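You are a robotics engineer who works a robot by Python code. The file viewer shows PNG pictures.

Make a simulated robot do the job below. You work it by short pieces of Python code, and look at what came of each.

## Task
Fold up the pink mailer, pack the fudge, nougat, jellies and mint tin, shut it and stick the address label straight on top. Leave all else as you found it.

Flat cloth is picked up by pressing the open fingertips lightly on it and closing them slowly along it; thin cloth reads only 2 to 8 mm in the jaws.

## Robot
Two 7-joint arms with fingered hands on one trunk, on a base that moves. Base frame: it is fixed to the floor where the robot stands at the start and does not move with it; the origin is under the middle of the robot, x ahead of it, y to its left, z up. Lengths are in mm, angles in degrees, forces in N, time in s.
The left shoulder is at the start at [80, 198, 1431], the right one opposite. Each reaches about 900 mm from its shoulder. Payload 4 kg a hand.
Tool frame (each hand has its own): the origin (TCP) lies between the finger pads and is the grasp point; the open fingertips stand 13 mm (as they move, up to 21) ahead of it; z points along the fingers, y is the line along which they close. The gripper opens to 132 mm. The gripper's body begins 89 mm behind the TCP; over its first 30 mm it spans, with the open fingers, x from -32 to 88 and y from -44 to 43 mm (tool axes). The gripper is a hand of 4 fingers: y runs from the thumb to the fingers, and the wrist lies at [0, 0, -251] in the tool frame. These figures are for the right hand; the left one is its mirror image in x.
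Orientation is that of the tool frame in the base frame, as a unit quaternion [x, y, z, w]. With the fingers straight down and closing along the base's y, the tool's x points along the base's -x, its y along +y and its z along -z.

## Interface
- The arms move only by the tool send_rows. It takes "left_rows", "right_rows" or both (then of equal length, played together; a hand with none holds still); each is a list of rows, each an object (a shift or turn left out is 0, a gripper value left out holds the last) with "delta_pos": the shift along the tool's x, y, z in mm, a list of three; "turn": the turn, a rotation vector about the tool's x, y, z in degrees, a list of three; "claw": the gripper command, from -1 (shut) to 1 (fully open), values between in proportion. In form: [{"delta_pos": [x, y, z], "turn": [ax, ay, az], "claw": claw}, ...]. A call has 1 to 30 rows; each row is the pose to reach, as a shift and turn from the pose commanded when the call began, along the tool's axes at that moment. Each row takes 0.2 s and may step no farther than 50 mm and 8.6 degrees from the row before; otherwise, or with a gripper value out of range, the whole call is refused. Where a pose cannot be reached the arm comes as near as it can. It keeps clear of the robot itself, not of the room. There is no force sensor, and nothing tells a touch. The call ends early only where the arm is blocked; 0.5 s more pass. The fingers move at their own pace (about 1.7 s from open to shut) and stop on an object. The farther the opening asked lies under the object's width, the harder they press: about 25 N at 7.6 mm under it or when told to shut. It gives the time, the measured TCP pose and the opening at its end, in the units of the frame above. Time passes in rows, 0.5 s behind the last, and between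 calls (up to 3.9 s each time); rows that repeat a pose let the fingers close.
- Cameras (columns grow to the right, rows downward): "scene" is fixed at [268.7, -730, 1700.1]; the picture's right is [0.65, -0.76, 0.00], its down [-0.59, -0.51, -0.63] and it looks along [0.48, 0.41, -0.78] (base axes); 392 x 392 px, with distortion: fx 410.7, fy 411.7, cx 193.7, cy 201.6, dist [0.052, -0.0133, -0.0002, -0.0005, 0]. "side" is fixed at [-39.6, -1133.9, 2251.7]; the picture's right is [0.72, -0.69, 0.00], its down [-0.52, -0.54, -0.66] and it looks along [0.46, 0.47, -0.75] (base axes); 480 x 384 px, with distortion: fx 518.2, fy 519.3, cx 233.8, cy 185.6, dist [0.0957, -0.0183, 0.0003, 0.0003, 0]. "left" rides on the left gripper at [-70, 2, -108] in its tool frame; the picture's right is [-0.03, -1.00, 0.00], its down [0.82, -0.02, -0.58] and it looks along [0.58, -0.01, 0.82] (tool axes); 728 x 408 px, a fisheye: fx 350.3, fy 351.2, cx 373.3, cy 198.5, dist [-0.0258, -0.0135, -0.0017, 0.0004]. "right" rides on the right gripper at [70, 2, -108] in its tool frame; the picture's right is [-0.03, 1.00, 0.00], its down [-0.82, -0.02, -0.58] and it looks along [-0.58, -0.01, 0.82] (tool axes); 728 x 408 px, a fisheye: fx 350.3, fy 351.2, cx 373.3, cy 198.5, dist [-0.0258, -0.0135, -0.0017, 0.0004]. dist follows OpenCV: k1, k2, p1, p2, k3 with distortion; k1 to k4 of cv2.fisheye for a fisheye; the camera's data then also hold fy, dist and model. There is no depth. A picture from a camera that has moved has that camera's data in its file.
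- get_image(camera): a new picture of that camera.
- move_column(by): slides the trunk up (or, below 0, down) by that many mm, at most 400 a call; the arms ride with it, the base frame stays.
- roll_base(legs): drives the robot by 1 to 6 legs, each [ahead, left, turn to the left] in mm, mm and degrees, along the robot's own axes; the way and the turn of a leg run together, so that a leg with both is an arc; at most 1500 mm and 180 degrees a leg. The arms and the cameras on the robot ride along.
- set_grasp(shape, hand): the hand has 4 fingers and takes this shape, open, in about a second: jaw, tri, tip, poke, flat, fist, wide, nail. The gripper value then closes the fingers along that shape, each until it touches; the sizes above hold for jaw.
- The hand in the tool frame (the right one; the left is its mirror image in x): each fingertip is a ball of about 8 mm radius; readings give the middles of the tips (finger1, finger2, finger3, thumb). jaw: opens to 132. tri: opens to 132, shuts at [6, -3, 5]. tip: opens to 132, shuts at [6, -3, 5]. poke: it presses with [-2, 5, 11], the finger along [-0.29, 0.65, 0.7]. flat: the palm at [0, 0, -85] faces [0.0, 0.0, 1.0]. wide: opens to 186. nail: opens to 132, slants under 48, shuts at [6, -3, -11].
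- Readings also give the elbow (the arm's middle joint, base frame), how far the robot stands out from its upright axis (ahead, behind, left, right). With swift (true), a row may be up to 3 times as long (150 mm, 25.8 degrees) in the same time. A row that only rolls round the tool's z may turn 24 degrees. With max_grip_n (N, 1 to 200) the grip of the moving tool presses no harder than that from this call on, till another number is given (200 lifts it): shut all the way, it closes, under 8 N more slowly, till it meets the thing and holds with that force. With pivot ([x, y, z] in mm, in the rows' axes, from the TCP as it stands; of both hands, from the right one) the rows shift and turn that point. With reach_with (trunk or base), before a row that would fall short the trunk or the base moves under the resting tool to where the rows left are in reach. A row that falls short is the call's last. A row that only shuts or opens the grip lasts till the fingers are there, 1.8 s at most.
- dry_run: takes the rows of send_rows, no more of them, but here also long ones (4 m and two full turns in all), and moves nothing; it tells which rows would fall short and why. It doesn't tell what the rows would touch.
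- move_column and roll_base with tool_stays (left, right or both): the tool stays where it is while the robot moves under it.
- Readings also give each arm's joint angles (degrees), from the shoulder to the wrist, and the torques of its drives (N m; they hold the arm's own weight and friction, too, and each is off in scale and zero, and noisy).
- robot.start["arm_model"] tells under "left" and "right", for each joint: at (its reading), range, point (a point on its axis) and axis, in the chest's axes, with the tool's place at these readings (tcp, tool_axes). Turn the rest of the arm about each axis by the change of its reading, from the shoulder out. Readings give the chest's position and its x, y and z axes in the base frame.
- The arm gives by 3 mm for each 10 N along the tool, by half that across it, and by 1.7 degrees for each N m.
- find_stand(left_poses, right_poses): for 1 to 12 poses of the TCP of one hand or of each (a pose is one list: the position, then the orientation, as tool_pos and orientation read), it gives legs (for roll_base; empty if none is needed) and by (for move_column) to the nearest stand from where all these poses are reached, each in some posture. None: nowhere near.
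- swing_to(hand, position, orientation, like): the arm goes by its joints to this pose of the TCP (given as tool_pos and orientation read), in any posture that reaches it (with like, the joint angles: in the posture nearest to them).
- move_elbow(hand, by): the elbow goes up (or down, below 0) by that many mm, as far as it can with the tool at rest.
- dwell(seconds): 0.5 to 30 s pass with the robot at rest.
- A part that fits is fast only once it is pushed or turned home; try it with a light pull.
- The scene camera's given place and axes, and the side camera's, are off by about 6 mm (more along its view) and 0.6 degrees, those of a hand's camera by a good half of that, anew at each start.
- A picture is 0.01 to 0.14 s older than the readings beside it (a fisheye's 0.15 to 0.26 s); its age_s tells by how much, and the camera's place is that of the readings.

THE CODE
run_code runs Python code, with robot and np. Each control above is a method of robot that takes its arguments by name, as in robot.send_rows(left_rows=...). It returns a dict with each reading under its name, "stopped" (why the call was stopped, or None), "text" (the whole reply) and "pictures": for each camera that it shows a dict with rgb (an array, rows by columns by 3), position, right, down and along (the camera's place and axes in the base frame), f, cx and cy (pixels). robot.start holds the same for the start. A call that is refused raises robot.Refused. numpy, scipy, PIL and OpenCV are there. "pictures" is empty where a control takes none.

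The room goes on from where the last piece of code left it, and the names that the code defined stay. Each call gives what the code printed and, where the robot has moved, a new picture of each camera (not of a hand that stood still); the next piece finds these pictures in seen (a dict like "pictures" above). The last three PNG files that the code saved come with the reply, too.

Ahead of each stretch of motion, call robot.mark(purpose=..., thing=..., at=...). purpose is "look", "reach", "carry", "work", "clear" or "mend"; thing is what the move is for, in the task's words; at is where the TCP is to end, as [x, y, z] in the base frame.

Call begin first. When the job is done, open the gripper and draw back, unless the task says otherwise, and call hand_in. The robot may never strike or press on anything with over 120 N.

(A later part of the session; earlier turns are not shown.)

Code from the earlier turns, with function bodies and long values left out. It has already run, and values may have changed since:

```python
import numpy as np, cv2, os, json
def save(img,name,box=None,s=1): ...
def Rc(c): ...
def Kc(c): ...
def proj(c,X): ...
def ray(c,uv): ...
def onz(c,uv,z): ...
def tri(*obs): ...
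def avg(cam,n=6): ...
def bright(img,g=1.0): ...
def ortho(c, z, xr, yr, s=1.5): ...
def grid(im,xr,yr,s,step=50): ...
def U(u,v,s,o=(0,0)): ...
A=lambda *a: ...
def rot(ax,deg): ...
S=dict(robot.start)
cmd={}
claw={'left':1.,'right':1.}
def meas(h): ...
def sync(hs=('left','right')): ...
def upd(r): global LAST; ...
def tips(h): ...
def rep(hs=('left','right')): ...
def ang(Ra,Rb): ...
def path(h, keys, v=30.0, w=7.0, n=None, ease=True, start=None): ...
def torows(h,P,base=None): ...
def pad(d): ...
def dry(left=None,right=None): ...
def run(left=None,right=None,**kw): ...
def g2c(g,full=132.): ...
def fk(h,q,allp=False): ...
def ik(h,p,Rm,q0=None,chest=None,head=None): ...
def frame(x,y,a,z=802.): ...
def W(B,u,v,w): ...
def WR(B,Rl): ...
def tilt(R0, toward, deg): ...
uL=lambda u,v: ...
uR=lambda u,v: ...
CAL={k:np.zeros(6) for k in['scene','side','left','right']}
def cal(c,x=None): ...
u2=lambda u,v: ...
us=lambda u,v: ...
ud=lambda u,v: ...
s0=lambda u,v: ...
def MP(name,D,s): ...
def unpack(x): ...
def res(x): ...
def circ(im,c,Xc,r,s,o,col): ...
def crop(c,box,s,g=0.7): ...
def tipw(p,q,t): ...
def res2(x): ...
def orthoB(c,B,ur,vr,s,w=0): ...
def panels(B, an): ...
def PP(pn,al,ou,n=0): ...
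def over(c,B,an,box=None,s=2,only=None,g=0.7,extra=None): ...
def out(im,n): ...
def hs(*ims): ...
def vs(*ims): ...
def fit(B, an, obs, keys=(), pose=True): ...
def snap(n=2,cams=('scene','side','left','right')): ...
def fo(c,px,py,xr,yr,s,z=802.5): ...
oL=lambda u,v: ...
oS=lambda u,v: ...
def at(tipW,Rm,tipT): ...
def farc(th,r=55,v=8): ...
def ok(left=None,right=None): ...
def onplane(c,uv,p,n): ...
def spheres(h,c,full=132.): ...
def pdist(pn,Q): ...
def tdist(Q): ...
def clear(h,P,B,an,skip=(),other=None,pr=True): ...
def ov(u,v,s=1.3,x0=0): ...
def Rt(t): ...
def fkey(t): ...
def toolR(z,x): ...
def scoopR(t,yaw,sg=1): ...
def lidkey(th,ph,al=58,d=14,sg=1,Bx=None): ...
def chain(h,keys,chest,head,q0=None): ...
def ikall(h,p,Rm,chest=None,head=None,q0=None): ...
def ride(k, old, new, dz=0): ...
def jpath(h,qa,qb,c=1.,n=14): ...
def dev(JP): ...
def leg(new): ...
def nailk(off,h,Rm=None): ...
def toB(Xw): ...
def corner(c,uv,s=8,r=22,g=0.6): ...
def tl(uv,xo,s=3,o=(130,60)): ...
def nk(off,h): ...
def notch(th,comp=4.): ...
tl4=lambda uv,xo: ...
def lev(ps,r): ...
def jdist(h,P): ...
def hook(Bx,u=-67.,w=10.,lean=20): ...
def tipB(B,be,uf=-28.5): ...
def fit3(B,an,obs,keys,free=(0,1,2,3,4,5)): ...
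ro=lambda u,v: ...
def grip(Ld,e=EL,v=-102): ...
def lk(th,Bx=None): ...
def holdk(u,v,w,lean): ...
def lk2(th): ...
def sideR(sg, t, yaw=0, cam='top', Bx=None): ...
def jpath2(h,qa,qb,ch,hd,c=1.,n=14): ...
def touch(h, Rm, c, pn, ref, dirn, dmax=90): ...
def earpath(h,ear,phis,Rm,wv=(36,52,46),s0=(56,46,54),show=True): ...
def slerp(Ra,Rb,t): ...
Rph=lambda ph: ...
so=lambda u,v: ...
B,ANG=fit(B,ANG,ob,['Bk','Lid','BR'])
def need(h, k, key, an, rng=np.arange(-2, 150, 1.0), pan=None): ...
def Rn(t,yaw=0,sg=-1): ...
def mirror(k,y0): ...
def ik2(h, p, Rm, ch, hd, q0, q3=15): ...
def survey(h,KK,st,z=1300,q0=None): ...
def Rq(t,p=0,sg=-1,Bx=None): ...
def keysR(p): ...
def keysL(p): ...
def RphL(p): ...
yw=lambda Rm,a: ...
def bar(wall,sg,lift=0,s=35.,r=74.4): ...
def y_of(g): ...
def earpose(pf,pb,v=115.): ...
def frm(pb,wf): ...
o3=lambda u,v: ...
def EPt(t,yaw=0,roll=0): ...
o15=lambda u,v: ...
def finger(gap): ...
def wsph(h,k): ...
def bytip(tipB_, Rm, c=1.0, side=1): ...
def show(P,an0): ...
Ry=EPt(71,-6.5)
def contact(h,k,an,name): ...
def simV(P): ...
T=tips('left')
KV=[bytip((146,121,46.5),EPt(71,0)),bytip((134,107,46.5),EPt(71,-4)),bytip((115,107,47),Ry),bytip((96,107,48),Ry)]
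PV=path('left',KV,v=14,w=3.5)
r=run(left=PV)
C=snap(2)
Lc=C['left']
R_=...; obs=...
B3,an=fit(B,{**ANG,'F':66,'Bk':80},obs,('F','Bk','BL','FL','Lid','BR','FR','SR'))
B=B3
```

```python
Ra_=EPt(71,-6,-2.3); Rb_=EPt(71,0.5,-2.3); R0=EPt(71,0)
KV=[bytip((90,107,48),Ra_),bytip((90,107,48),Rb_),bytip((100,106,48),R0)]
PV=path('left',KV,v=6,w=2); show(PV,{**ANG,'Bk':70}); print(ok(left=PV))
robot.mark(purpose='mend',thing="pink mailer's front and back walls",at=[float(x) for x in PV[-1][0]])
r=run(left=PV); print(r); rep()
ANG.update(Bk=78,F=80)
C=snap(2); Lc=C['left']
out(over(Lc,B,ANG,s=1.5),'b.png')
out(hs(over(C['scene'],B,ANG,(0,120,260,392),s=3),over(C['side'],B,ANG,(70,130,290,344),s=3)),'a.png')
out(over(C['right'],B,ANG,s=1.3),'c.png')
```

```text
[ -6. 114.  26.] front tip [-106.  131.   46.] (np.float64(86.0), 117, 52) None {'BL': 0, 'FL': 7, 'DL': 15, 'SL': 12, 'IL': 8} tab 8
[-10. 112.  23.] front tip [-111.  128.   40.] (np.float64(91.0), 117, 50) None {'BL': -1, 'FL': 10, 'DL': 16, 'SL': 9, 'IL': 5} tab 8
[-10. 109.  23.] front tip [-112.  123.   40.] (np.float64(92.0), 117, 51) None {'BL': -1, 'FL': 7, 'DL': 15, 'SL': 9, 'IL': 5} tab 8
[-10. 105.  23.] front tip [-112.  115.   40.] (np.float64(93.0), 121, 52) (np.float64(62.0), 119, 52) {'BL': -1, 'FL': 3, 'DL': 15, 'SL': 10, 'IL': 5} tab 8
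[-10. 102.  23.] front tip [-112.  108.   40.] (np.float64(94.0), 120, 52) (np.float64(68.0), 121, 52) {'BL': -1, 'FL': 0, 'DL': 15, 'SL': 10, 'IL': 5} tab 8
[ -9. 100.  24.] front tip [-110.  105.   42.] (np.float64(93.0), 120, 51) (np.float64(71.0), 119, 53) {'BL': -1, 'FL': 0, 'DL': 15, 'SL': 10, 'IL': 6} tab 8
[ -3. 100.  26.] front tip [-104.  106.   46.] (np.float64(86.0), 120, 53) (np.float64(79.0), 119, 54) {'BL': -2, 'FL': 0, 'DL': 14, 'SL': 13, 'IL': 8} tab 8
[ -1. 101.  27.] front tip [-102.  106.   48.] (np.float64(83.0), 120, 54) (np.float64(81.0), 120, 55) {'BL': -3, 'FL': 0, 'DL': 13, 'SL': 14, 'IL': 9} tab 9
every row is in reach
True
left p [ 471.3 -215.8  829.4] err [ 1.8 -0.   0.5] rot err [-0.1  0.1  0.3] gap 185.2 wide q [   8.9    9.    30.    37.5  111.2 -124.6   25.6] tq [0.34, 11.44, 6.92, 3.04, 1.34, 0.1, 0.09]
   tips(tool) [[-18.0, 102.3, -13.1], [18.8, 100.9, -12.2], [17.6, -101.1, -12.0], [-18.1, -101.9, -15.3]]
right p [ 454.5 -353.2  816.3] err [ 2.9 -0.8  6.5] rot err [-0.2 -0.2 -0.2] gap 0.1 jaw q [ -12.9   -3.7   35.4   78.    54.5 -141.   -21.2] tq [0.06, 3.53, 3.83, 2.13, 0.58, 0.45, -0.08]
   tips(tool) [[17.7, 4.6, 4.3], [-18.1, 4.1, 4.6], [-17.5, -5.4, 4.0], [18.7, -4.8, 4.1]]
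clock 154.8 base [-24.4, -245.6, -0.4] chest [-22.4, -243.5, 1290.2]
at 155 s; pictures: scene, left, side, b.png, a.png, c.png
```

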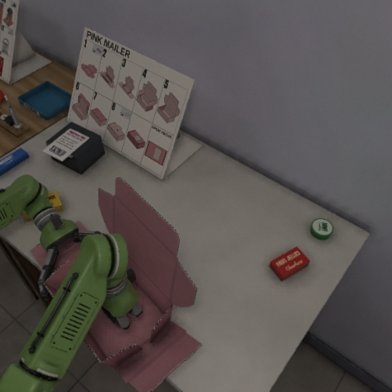

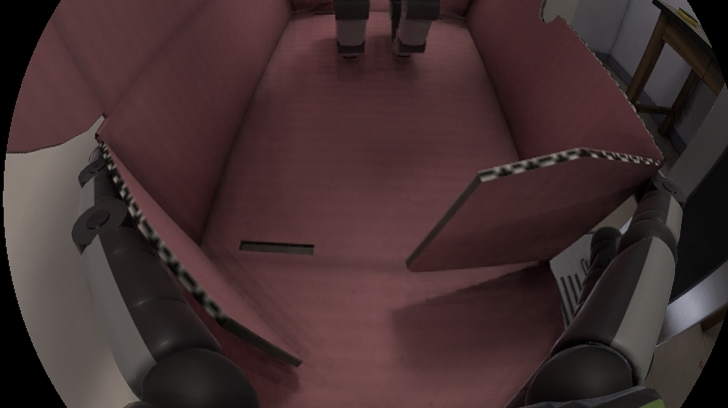

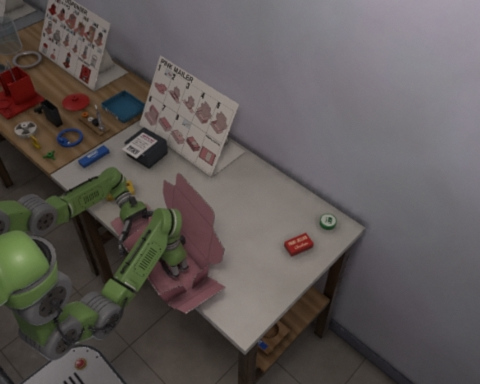

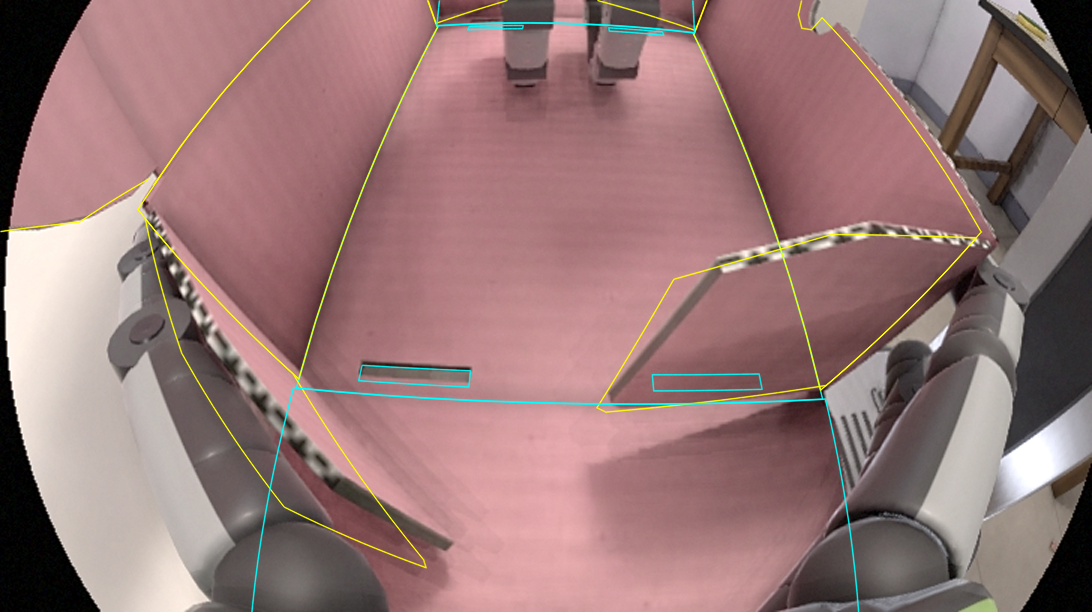

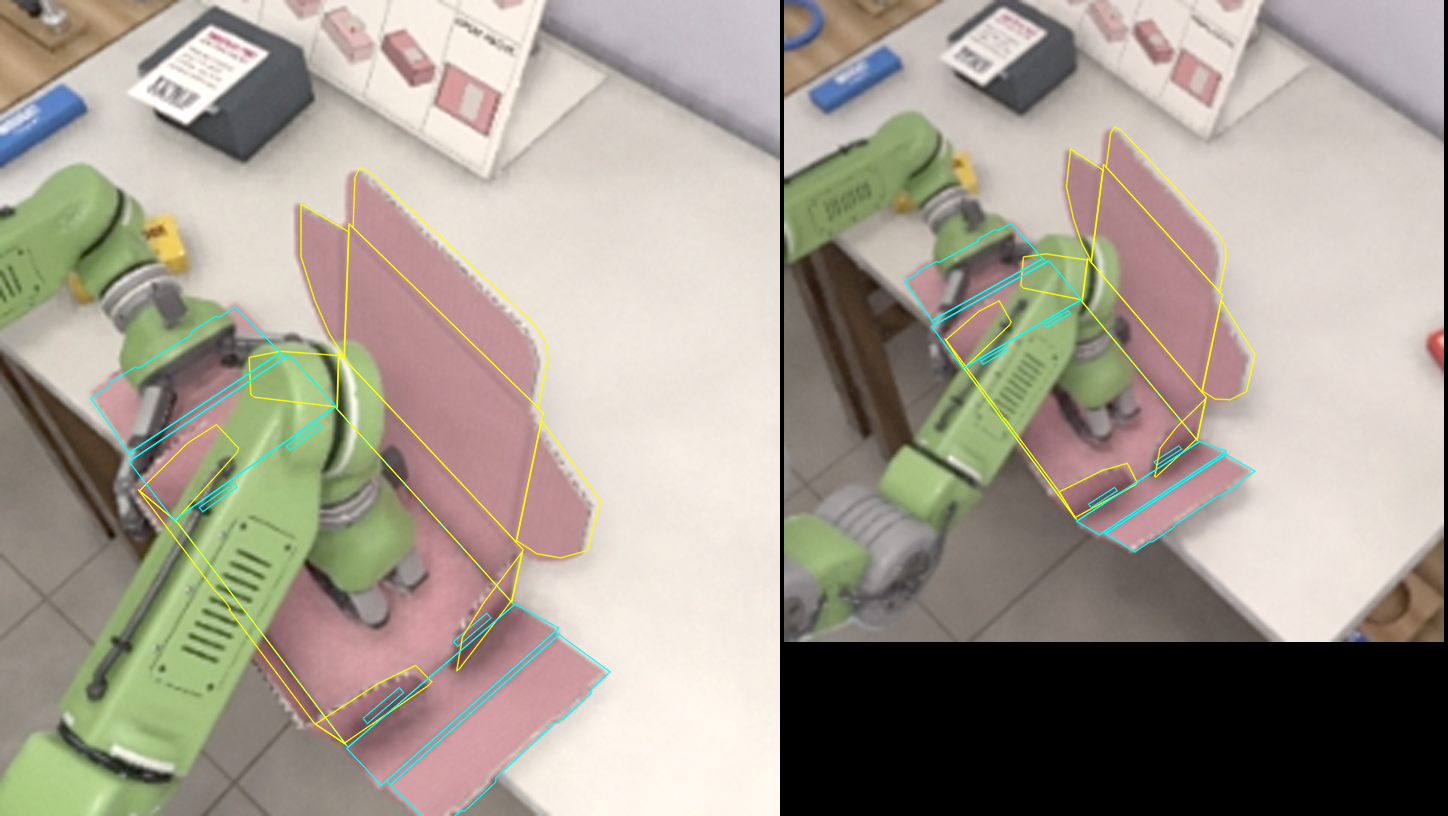

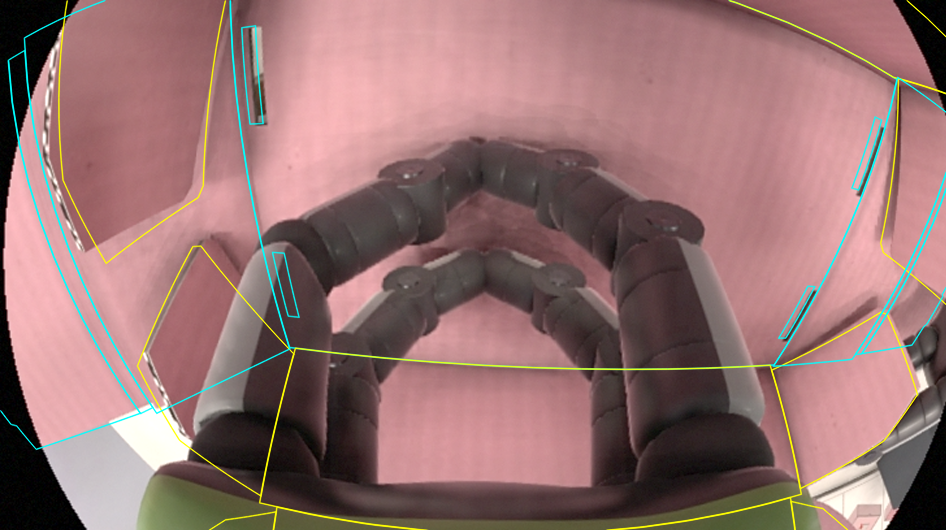

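```python
k=(cmd['left'][0]+B[1]@A(2.5,4.5,1.8),R0,g2c(163,186))
robot.mark(purpose='work',thing="pink mailer's front and back walls",at=[float(x) for x in k[0]])
r=run(left=[(cmd['left'][0]*.5+k[0]*.5,R0,k[2]),k,k,k],max_grip_n=10); print(r); rep(('left',))
ANG.update(Bk=87,F=87,BR=84,FR=84,BL=50)
C=snap(2); Lc=C['left']
out(over(Lc,B,ANG,s=1.5),'b.png')
out(hs(over(C['scene'],B,ANG,(0,120,260,392),s=3),over(C['side'],B,ANG,(70,130,290,344),s=3)),'a.png')
out(over(C['right'],B,ANG,s=1.3),'c.png')
```

```text
True
left p [ 473.7 -209.3  831.6] err [1.2 2.3 0.9] rot err [-0.1  0.1  0.1] gap 164.6 wide q [   9.4   10.    29.9   36.7  111.5 -125.6   25.9] tq [0.52, 11.49, 7.22, 3.13, 1.16, 0.34, 0.11]
   tips(tool) [[-18.0, 88.8, -3.7], [17.7, 85.0, -1.8], [18.5, -86.6, -2.0], [-18.1, -91.0, -5.7]]
clock 156.1 base [-24.3, -245.5, -0.4] chest [-22.6, -243.3, 1290.3]
at 156 s; pictures: scene, left, side, b.png, a.png, c.png
```

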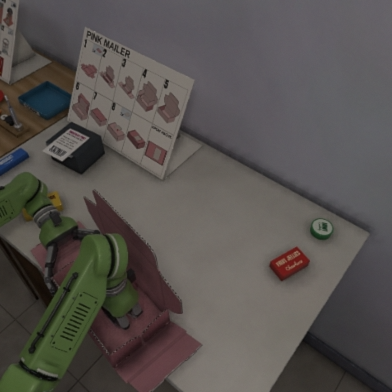

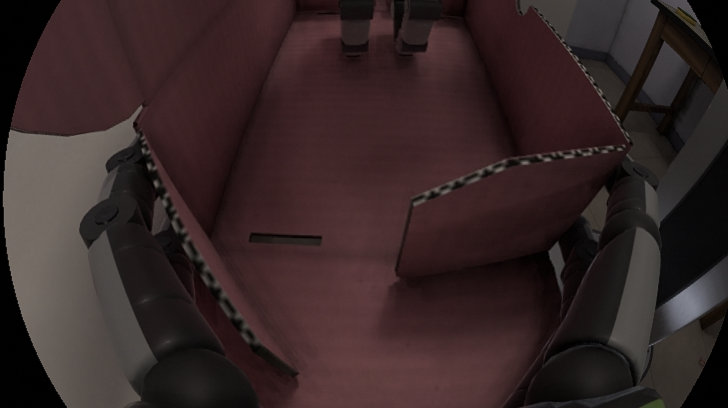

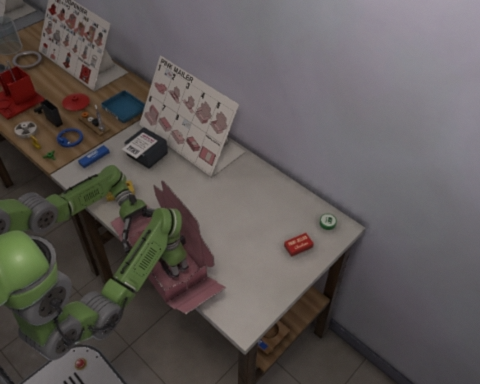

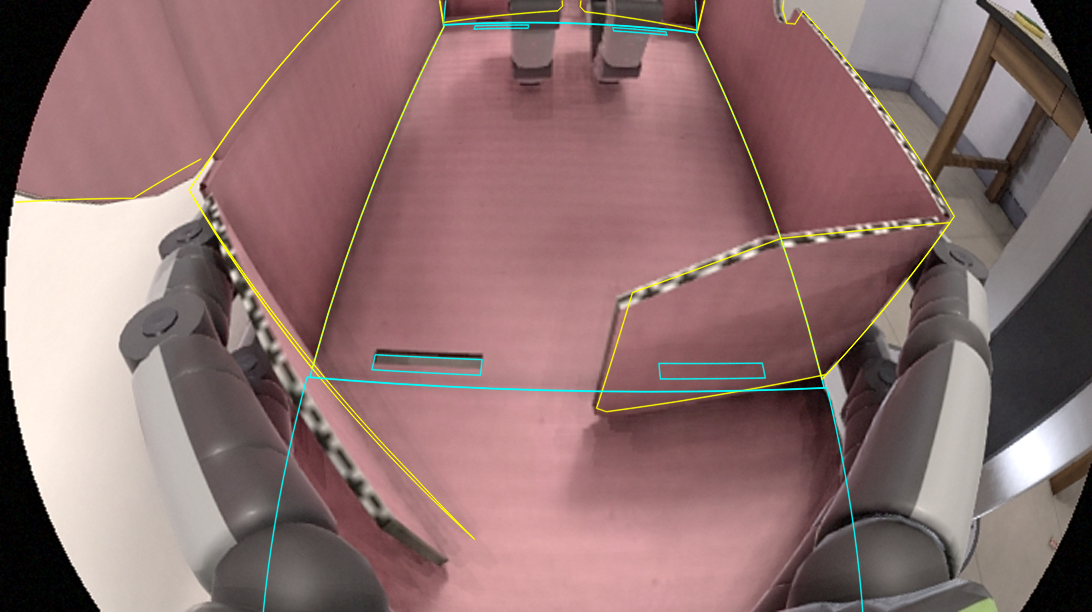

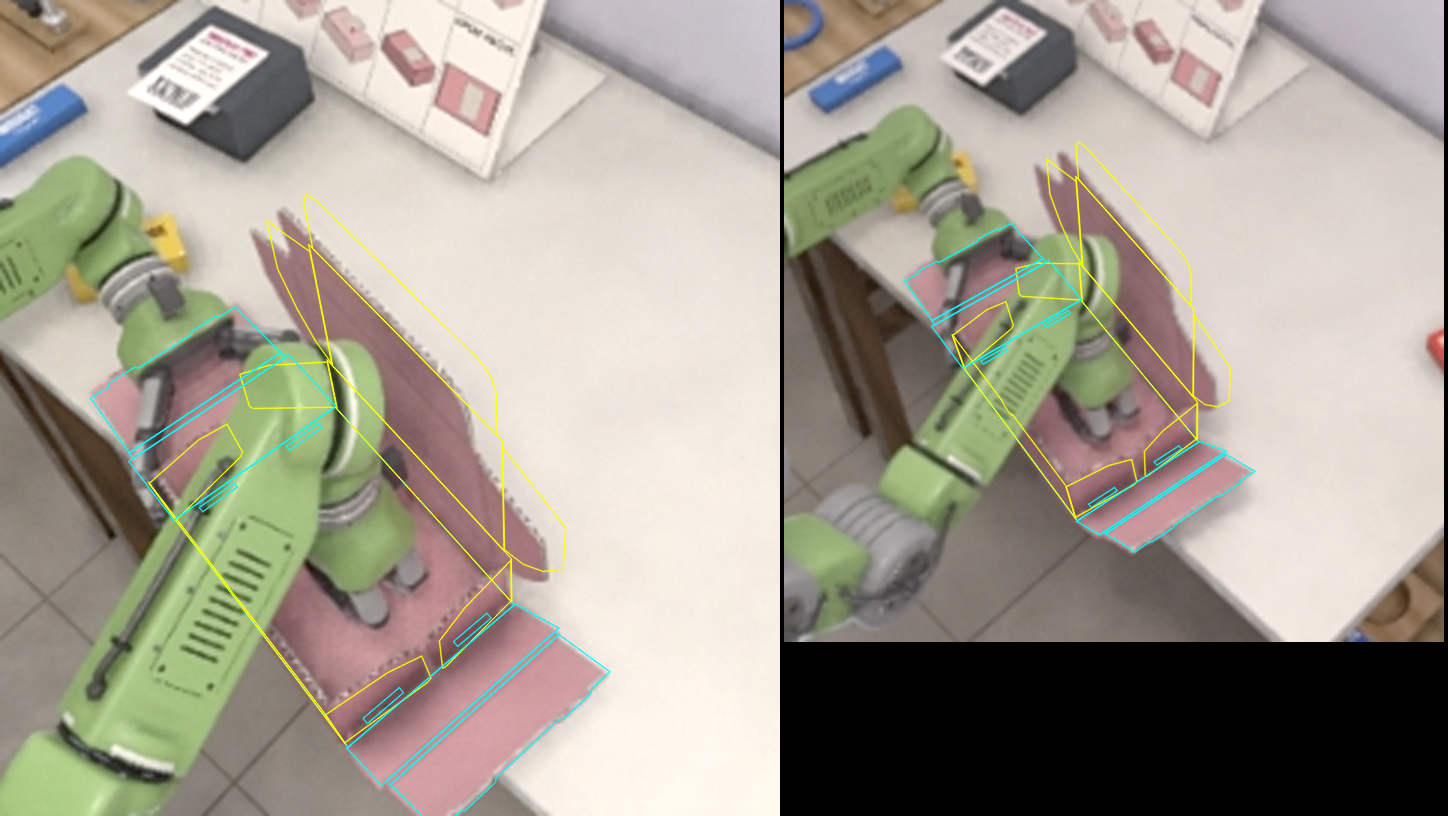

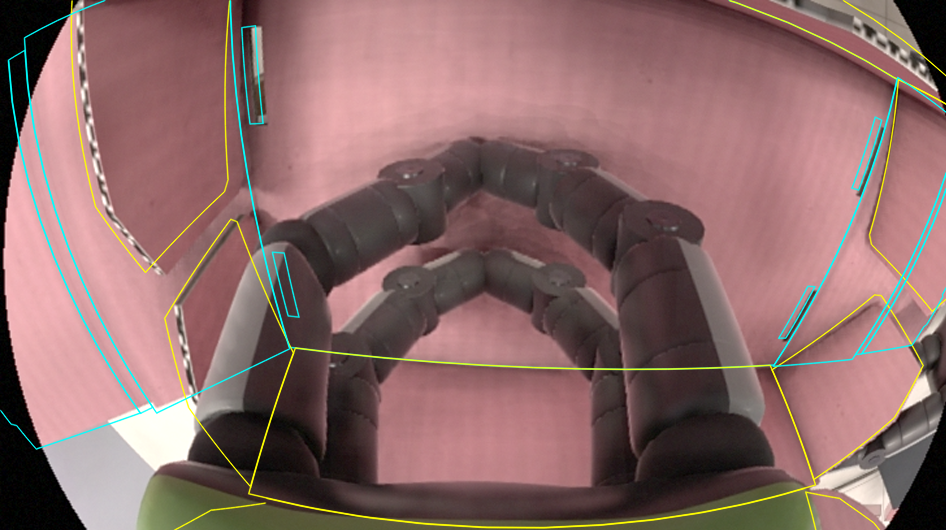

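```python
R_=C['right']; sc=C['scene']
obs=[(Lc,o15(620,298),'FL',53,72),(Lc,o15(760,238),'FL',65,47),(Lc,o15(596,410),'FL',6,72),(Lc,o15(948,215),'F',115,70.5),(Lc,o15(205,187),'Bk',115,71.5),(Lc,o15(442,563),'BL',6,72),(Lc,o15(385,518),'BL',53,72),
(R_,ov(158,274),'FR',53,72),(R_,ov(236,216),'BR',6,72),(R_,ov(180,302),'BR',53,72),(R_,ov(254,28),'base',-111.5,-57),(R_,ov(261,125),'base',-111.5,-25),(R_,ov(882,127),'base',111.5,-57),(R_,ov(860,194),'base',111.5,-25),(R_,ov(814,290),'base',111.5,25),(R_,ov(785,340),'base',111.5,57),
(sc,U(328,705,3,(0,120)),'F',-115,70.5),(sc,U(548,578,3,(0,120)),'DR',65,61.5),(sc,U(252,228,3,(0,120)),'DL',121,61.5),(sc,U(605,673,3,(0,120)),'IR',71,69),(sc,U(380,787,3,(0,120)),'SR',-77.5,71)]
B3,an=fit(B,{**ANG,'F':89,'Bk':91},obs,('F','Bk','BL','FL','Lid','BR','FR','SR'))
B=B3; ANG.update(an)
def flap2(SR,ph):
    a=np.radians(SR); P0=A(0,-1.25); P1=P0+71*A(-np.cos(a),np.sin(a)); b=a+np.radians(ph/2); P2=P1+7*A(-np.cos(b),np.sin(b)); c=a+np.radians(ph); P3=P2+69*A(-np.cos(c),np.sin(c)); return P0,P1,P2,P3
def seg(Q,a,b):
    t=np.clip((Q-a)@(b-a)/((b-a)@(b-a)),0,1); return np.linalg.norm(Q-a-t[:,None]*(b-a),axis=1)-1.25,t
def sw(h,k):
    Q,r_=wsph(h,k); q=(Q-B[0])@B[1]; sg=1 if h=='left' else -1; m=np.abs(q[:,0])<85
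    return np.c_[118-sg*q[:,1],q[:,2]][m],r_[m]
def rollsim(h,P,SR0=43.):
    SR,ph=SR0,0.; res=[]
    for k in P:
        Q,r_=sw(h,k); best=None
        for a in np.arange(max(SR0,SR-4),min(SR+30,96),1.):
            for f in np.arange(max(0,ph-2),min(ph+45,186),1.5):
                p=flap2(a,f); d=[seg(Q,p[i],p[i+1]) for i in range(3)]; g=[(x[0]-r_) for x in d]
                if min(x.min() for x in g)>-0.3:
                    E=(a-30)**2+(200*(a-90.5)**2 if a>90.5 else 0)+2*0.55*(f/2+32)**2
                    if best is None or E<best[0]: best=(E,a,f,[(round(float(x.min()),1),round(float(y[1][x.argmin()]*L))) for x,y,L in zip(g,d,(71,7,69))])
                    break
        if best is None: print(np.round(toB(k[0])),'no state'); continue
        SR,ph=best[1:3]; res.append((SR,ph)); print(np.round(toB(k[0])),round((k[2]+1)*66),'SR',SR,'phi',ph,'outer',best[3][0],'inner',best[3][2],'low',round((Q[:,1]-r_).min()))
    return res
def rollpose(h,t,p,gap,s_o,w_o,u=3.):
    # the leading outer fingertip's middle goes to (s_o, w_o)
    sg=1 if h=='left' else -1; Rm=Rq(t,p,sg); f=finger(gap)[0]
    T=np.array([(x,y*f[0],f[1]) for x in(18,-18) for y in(1,-1)])@Rm.T@B[1]
    s=-sg*T[:,1]; o=np.argsort(T[:,2]*np.sin(np.radians(t))+s*np.cos(np.radians(t)))[:2]; i=o[s[o].argmax()]
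    return (W(B,u,sg*(118-s_o)-T[i,1],w_o-T[i,2]),Rm,g2c(gap))
G=62; PT=14
KR=[rollpose('right',58,PT,G,-165,17),rollpose('right',58,PT,G,-135,20),rollpose('right',60,PT,G,-95,36),rollpose('right',60,PT,G,-50,46),rollpose('right',56,PT,G,-14,50),rollpose('right',45,PT,G,-9.5,52),rollpose('right',28,PT,G,-9.5,54),rollpose('right',10,PT,G,-9.5,52),rollpose('right',-4,PT,G,-9.5,46)]
PRo=path('right',KR[1:],v=16,w=5,start=KR[0])
_=rollsim('right',[KR[0]]+PRo)
```

```text
fit [ 458.8 -315.3   -7.7] {'F': 88.0, 'Bk': 90.1, 'BL': 43.6, 'FL': 80.2, 'Lid': 2.0, 'BR': 86.5, 'FR': 86.2, 'SR': 43.1} res [3.5 3.8 5.6 1.7 6.5 0.8 0.8 1.1 6.2 2.9 2.8 2.5 4.6 4.6 3.4 3.5 2.  1.2 0.4 1.6 1. ]
[   3. -270.   55.] 62 SR 43.0 phi 0.0 outer (71.0, 71) inner (13.4, 69) low 9
[   3. -267.   55.] 62 SR 43.0 phi 0.0 outer (68.4, 71) inner (11.3, 68) low 9
[   3. -259.   56.] 62 SR 43.0 phi 0.0 outer (61.1, 71) inner (4.8, 69) low 10
[   3. -245.   57.] 62 SR 46.0 phi 0.0 outer (51.6, 71) inner (1.6, 53) low 11
[   3. -232.   60.] 62 SR 51.0 phi 0.0 outer (44.3, 71) inner (0.5, 46) low 14
[   3. -219.   67.] 62 SR 57.0 phi 1.5 outer (41.1, 71) inner (0.4, 42) low 20
[   3. -206.   73.] 62 SR 63.0 phi 3.0 outer (39.5, 71) inner (-0.2, 41) low 27
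[   3. -192.   77.] 62 SR 71.0 phi 1.0 outer (37.5, 71) inner (0.6, 39) low 31
[   3. -178.   81.] 62 SR 78.0 phi 0.0 outer (36.0, 71) inner (-0.2, 37) low 34
[   3. -164.   83.] 62 SR 83.0 phi 6.0 outer (35.2, 71) inner (-0.3, 36) low 37
[   3. -150.   85.] 62 SR 88.0 phi 13.0 outer (32.7, 50) inner (-0.2, 36) low 39
[   3. -133.   87.] 62 SR 90.0 phi 30.5 outer (19.0, 50) inner (0.3, 39) low 41
[   3. -120.   87.] 62 SR 88.0 phi 48.0 outer (5.0, 52) inner (-0.2, 46) low 42
[   3. -113.   87.] 62 SR 90.0 phi 52.0 outer (2.4, 52) inner (-0.3, 48) low 43
[   3. -109.   87.] 62 SR 89.0 phi 60.5 outer (-0.1, 53) inner (-0.2, 51) low 43
[   3. -106.   86.] 62 SR 90.0 phi 64.5 outer (0.1, 53) inner (-0.2, 52) low 44
[   3. -103.   85.] 62 SR 90.0 phi 70.0 outer (-0.1, 54) inner (-0.1, 53) low 45
[   3. -101.   83.] 62 SR 90.0 phi 75.5 outer (-0.0, 55) inner (0.2, 55) low 45
[  3. -98.  82.] 62 SR 90.0 phi 81.0 outer (0.2, 55) inner (0.5, 55) low 46
[  3. -97.  80.] 62 SR 90.0 phi 86.5 outer (0.3, 55) inner (0.9, 56) low 46
[  3. -95.  77.] 62 SR 90.0 phi 92.0 outer (0.2, 55) inner (1.0, 58) low 46
[  3. -93.  74.] 62 SR 90.0 phi 97.5 outer (0.1, 55) inner (1.0, 59) low 46
[  3. -91.  70.] 62 SR 90.0 phi 103.0 outer (0.1, 54) inner (0.5, 61) low 45
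[  3. -90.  66.] 62 SR 90.0 phi 110.0 outer (0.4, 52) inner (1.2, 62) low 43
[  3. -89.  59.] 62 SR 90.0 phi 117.0 outer (0.5, 49) inner (0.4, 65) low 39
[  3. -89.  51.] 62 SR 89.0 phi 125.5 outer (-0.3, 52) inner (0.7, 69) low 34
[  3. -89.  46.] 62 SR 90.0 phi 129.5 outer (0.3, 49) inner (0.7, 69) low 26
[  3. -89.  44.] 62 SR 90.0 phi 130.5 outer (0.2, 47) inner (0.5, 69) low 24
at 156 s; pictures: none, as the robot has not moved
```

```python
G=44; PT=14
KR=[rollpose('right',60,PT,G,-160,26),rollpose('right',60,PT,G,-132,30),rollpose('right',62,PT,G,-95,48),rollpose('right',62,PT,G,-50,58),rollpose('right',58,PT,G,-15,58),rollpose('right',45,PT,G,-10,58),rollpose('right',28,PT,G,-10,58),rollpose('right',12,PT,G,-10,56),rollpose('right',2,PT,G,-10,52)]
PRo=path('right',KR[1:],v=16,w=6,start=KR[0])
_=rollsim('right',[KR[0]]+PRo)
R00=cmd['right'][1]
KA=[(W(B,-2,-42,60),slerp(R00,Rq(5,14),0.6),-1),(W(B,-2,-90,120),Rq(15,22),-1),(W(B,0,-200,140),Rq(35,24),-0.7),(W(B,2,-275,110),Rq(52,20),KR[0][2]),KR[0]]
PA=path('right',KA,v=30)
hL=[(meas('left')[0],cmd['left'][1],claw['left'])]
clear('right',PA,B,ANG,other=hL); clear('right',PRo,B,ANG,skip=('SR','TR','IR','FR','BR'),other=hL)
print(len(PA),len(PRo),ok(right=PA),ok(right=PA[::2]+PRo[::2]))
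survey('right',[(str(i),k[0],k[1]) for i,k in enumerate((PA+PRo)[::4])],(-23,-244,-0.4),1290,np.array(S['right_joint angles'],float))
```

```text
[   3. -271.   57.] 44 SR 43.0 phi 0.0 outer (74.7, 71) inner (21.5, 69) low 18
[   3. -268.   57.] 44 SR 43.0 phi 0.0 outer (71.9, 71) inner (19.3, 69) low 18
[   3. -259.   58.] 44 SR 43.0 phi 0.0 outer (64.1, 71) inner (12.0, 69) low 19
[   3. -245.   60.] 44 SR 43.0 phi 0.0 outer (53.4, 71) inner (0.4, 69) low 21
[   3. -232.   65.] 44 SR 49.0 phi 0.0 outer (47.1, 71) inner (1.9, 48) low 26
[   3. -219.   73.] 44 SR 55.0 phi 0.0 outer (44.4, 71) inner (0.1, 46) low 34
[   3. -206.   79.] 44 SR 61.0 phi 1.5 outer (41.9, 71) inner (-0.3, 43) low 40
[   3. -192.   84.] 44 SR 68.0 phi 1.5 outer (38.9, 71) inner (-0.3, 40) low 45
[   3. -177.   87.] 44 SR 76.0 phi 0.0 outer (37.0, 71) inner (0.1, 38) low 48
[   3. -163.   89.] 44 SR 81.0 phi 6.0 outer (31.7, 66) inner (-0.3, 36) low 50
[   3. -147.   89.] 44 SR 89.0 phi 8.5 outer (25.1, 60) inner (0.1, 33) low 50
[   3. -131.   89.] 44 SR 90.0 phi 30.5 outer (11.3, 59) inner (0.1, 33) low 50
[   3. -122.   88.] 44 SR 89.0 phi 46.5 outer (3.1, 60) inner (-0.1, 36) low 50
[   3. -117.   87.] 44 SR 90.0 phi 55.0 outer (1.7, 59) inner (-0.0, 36) low 50
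[   3. -113.   86.] 44 SR 90.0 phi 63.5 outer (0.7, 59) inner (-0.3, 37) low 50
[   3. -110.   84.] 44 SR 90.0 phi 72.0 outer (0.4, 59) inner (0.2, 37) low 50
[   3. -108.   82.] 44 SR 90.0 phi 79.0 outer (0.6, 59) inner (-0.2, 38) low 50
[   3. -106.   80.] 44 SR 89.0 phi 87.5 outer (-0.3, 59) inner (-0.2, 40) low 50
[   3. -104.   78.] 44 SR 90.0 phi 94.5 outer (0.8, 59) inner (0.2, 40) low 50
[   3. -102.   75.] 44 SR 89.0 phi 103.0 outer (-0.3, 58) inner (0.2, 42) low 49
[   3. -100.   71.] 44 SR 90.0 phi 110.0 outer (0.8, 57) inner (0.1, 42) low 48
[  3. -99.  67.] 44 SR 89.0 phi 118.5 outer (-0.2, 56) inner (0.3, 46) low 46
[  3. -99.  63.] 44 SR 89.0 phi 124.0 outer (-0.2, 54) inner (0.7, 47) low 45
[  3. -98.  62.] 44 SR 89.0 phi 125.0 outer (-0.2, 53) inner (0.2, 48) low 44
right base:1 base:17 Lid:31 Lid:40 FR:44 FR:40 FR:40 DR:48 IR:38 IR:23 IR:12 IR:31 IR:26 IR:12 IR:12 IR:15
right table:25 table:26 table:28 table:32 table:38 table:44 table:48 DR:45 DR:45 DR:45 DR:45 Lid:45 Lid:45 Lid:45 DR:45 DR:41 DR:40 DR:39 DR:39 DR:39 DR:39 Lid:39 Lid:39
16 23 every row is in reach every row is in reach
   r 0 [ -13    6   15   93   60 -148  -16] 
   r 1 [  -4   -3   15  120   67 -147  -14] 
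   r 2 [  28   -5   15  121   97 -146  -25] 
   r 3 [  51    7   15   88  130 -159  -28] 
   r 4 [  50   11   15   69  126 -155  -41] 
   r 5 [  45    5   15   79  126 -151  -37] 
   r 6 [  39    0   15   88  121 -142  -37] 
   r 7 [  28   -4   15  101  104 -134  -36] 
   r 8 [  15   -5   15  112   83 -138  -28] 
   r 9 [  -2   -3   15  113   60 -142  -23]
at 156 s; pictures: scene, side
```

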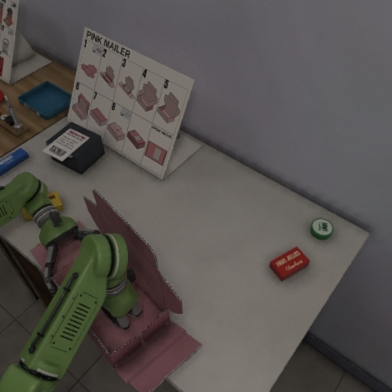

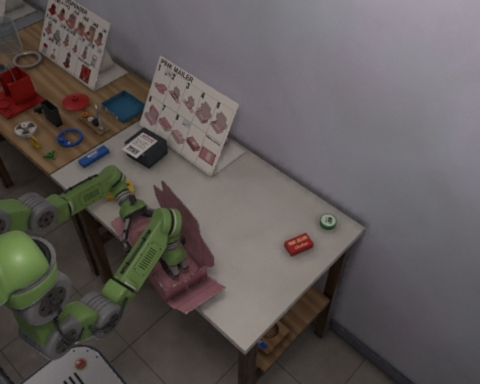

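```python
robot.mark(purpose='reach',thing="pink mailer's right side wall",at=[float(x) for x in PA[-1][0]])
r=run(right=PA,max_grip_n=14); print(r); rep()
C=snap(2); Lc=C['left']
out(over(Lc,B,ANG,s=1.5),'b.png')
out(hs(over(C['scene'],B,ANG,(0,120,260,392),s=3),over(C['side'],B,ANG,(70,130,290,344),s=3)),'a.png')
out(over(C['right'],B,ANG,s=1.3,extra=tips('right')),'c.png')
```

```text
True
left p [ 474.  -213.   830.2] err [ 1.5 -1.4 -0.5] rot err [0.2 0.  0.2] gap 163.2 wide q [   9.3    9.9   29.9   36.9  111.4 -125.3   25.8] tq [0.97, 11.47, 6.73, 3.34, 1.03, 0.23, 0.1]
   tips(tool) [[-17.9, 88.1, -4.1], [17.9, 86.3, -3.3], [17.5, -87.2, -3.0], [-18.1, -88.7, -5.1]]
right p [ 425.8 -586.6  856.9] err [ 0.3 -2.4 -1.5] rot err [ 0.1  0.1 -0. ] gap 43.0 jaw q [  50.7    2.1   36.8   51.3  120.4 -150.3  -49.5] tq [0.57, 10.52, 10.59, 6.86, 0.89, 0.79, -0.05]
   tips(tool) [[18.6, 30.5, 4.8], [-17.9, 30.3, 5.1], [-18.1, -30.1, 5.1], [19.5, -29.9, 6.1]]
clock 160.1 base [-24.4, -245.6, -0.4] chest [-22.0, -245.9, 1289.4]
at 160 s; pictures: scene, right, side, b.png, a.png, c.png
```

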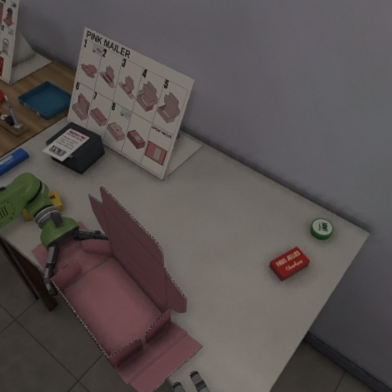

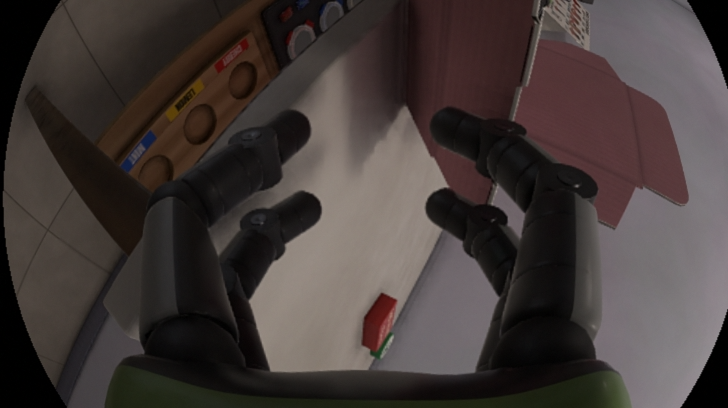

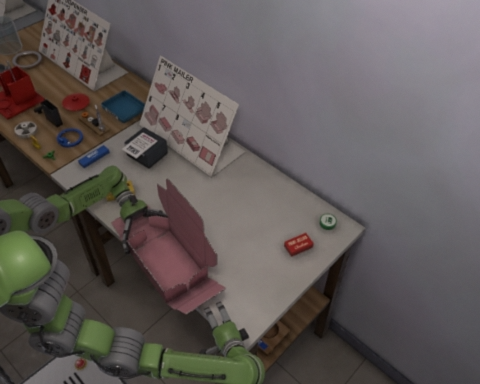

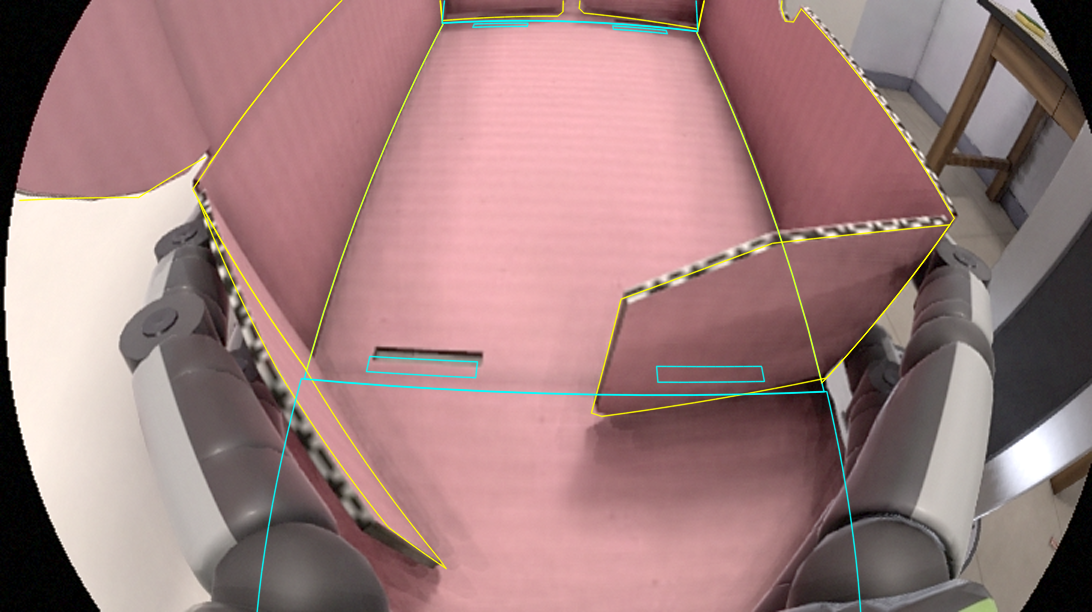

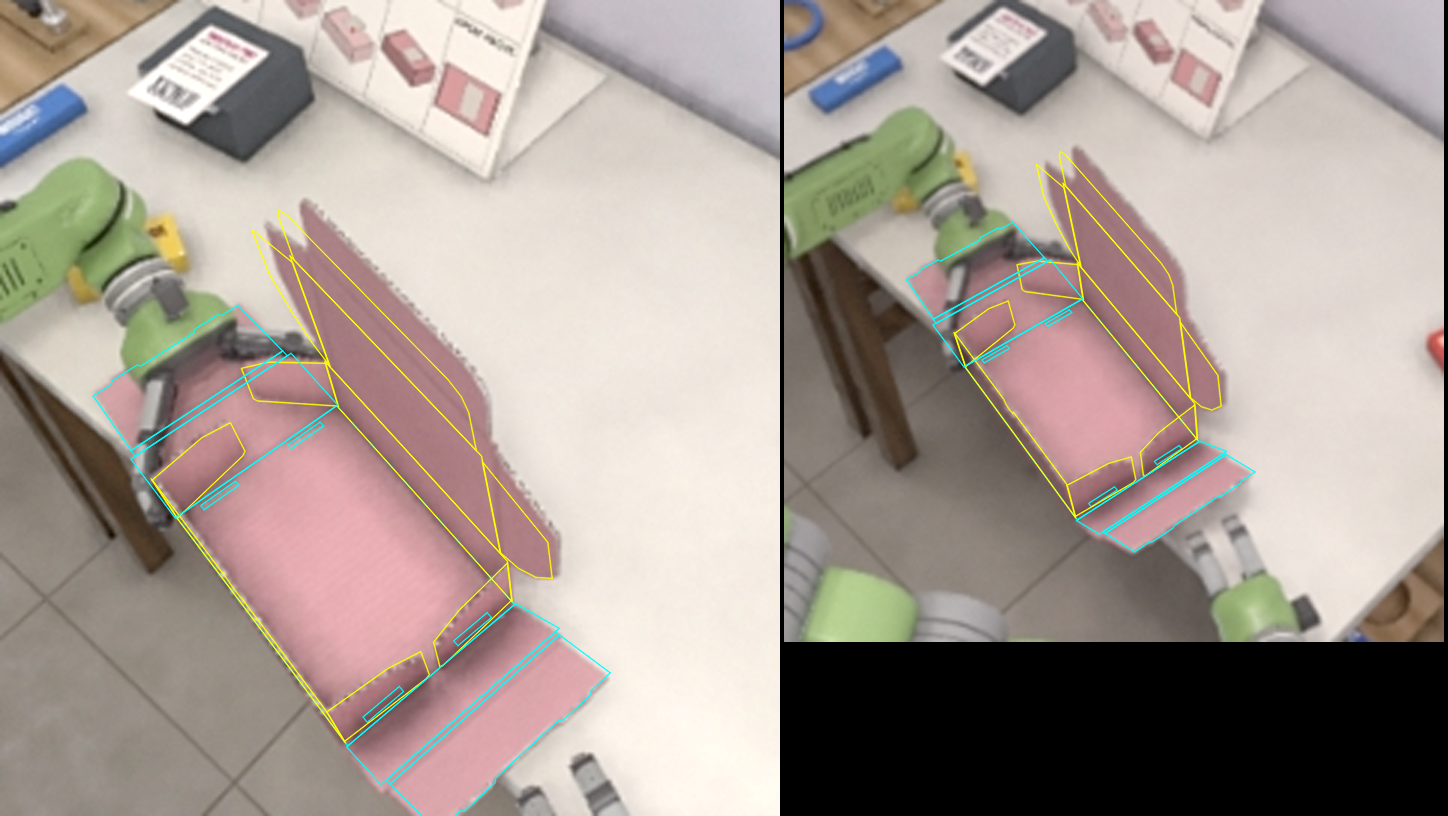

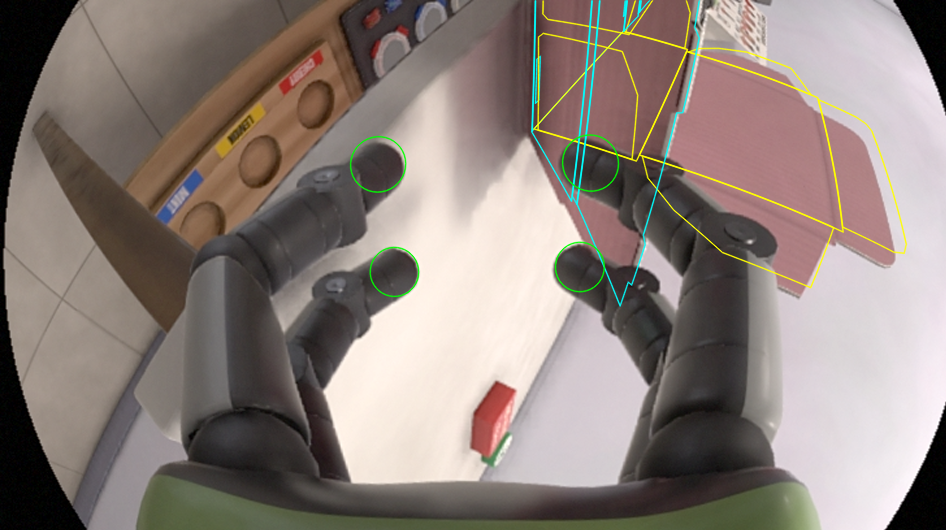

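```python
robot.mark(purpose='work',thing="pink mailer's right side wall",at=[float(x) for x in PRo[-1][0]])
r=run(right=PRo[:12]); print(r); rep()
ANG.update(SR=89,TR=23,IR=23,FR=89,BR=89,Bk=88.5,Lid=0)
C=snap(2); Lc=C['left']
out(over(Lc,B,ANG,s=1.5),'b.png')
out(hs(over(C['scene'],B,ANG,(0,120,260,392),s=3),over(C['side'],B,ANG,(70,130,290,344),s=3)),'a.png')
out(over(C['right'],B,ANG,s=1.3,extra=tips('right')),'c.png')
```

```text
True
left p [ 473.5 -211.5  830.2] err [ 1.   0.1 -0.5] rot err [-0.   0.1 -0. ] gap 163.4 wide q [   9.4   10.2   29.7   36.6  111.5 -125.5   25.7] tq [0.04, 10.75, 6.69, 2.79, 1.32, 0.3, 0.11]
   tips(tool) [[-18.2, 89.1, -4.8], [18.2, 86.9, -3.6], [18.2, -86.9, -4.5], [-17.5, -90.3, -5.5]]
right p [ 445.5 -438.6  889.1] err [ 0.1 -1.9 -0.8] rot err [0.  0.1 0.2] gap 42.7 jaw q [  31.7  -18.8   44.9   76.6  105.6 -129.9  -45.8] tq [-0.22, 6.53, 8.75, 6.25, 1.38, 0.83, -0.06]
   tips(tool) [[18.7, 26.9, 4.1], [-17.9, 30.3, 5.1], [-18.1, -30.1, 5.1], [19.5, -29.9, 6.1]]
clock 163.0 base [-24.3, -245.6, -0.4] chest [-23.7, -244.2, 1291.5]
at 163 s; pictures: scene, right, side, b.png, a.png, c.png
```

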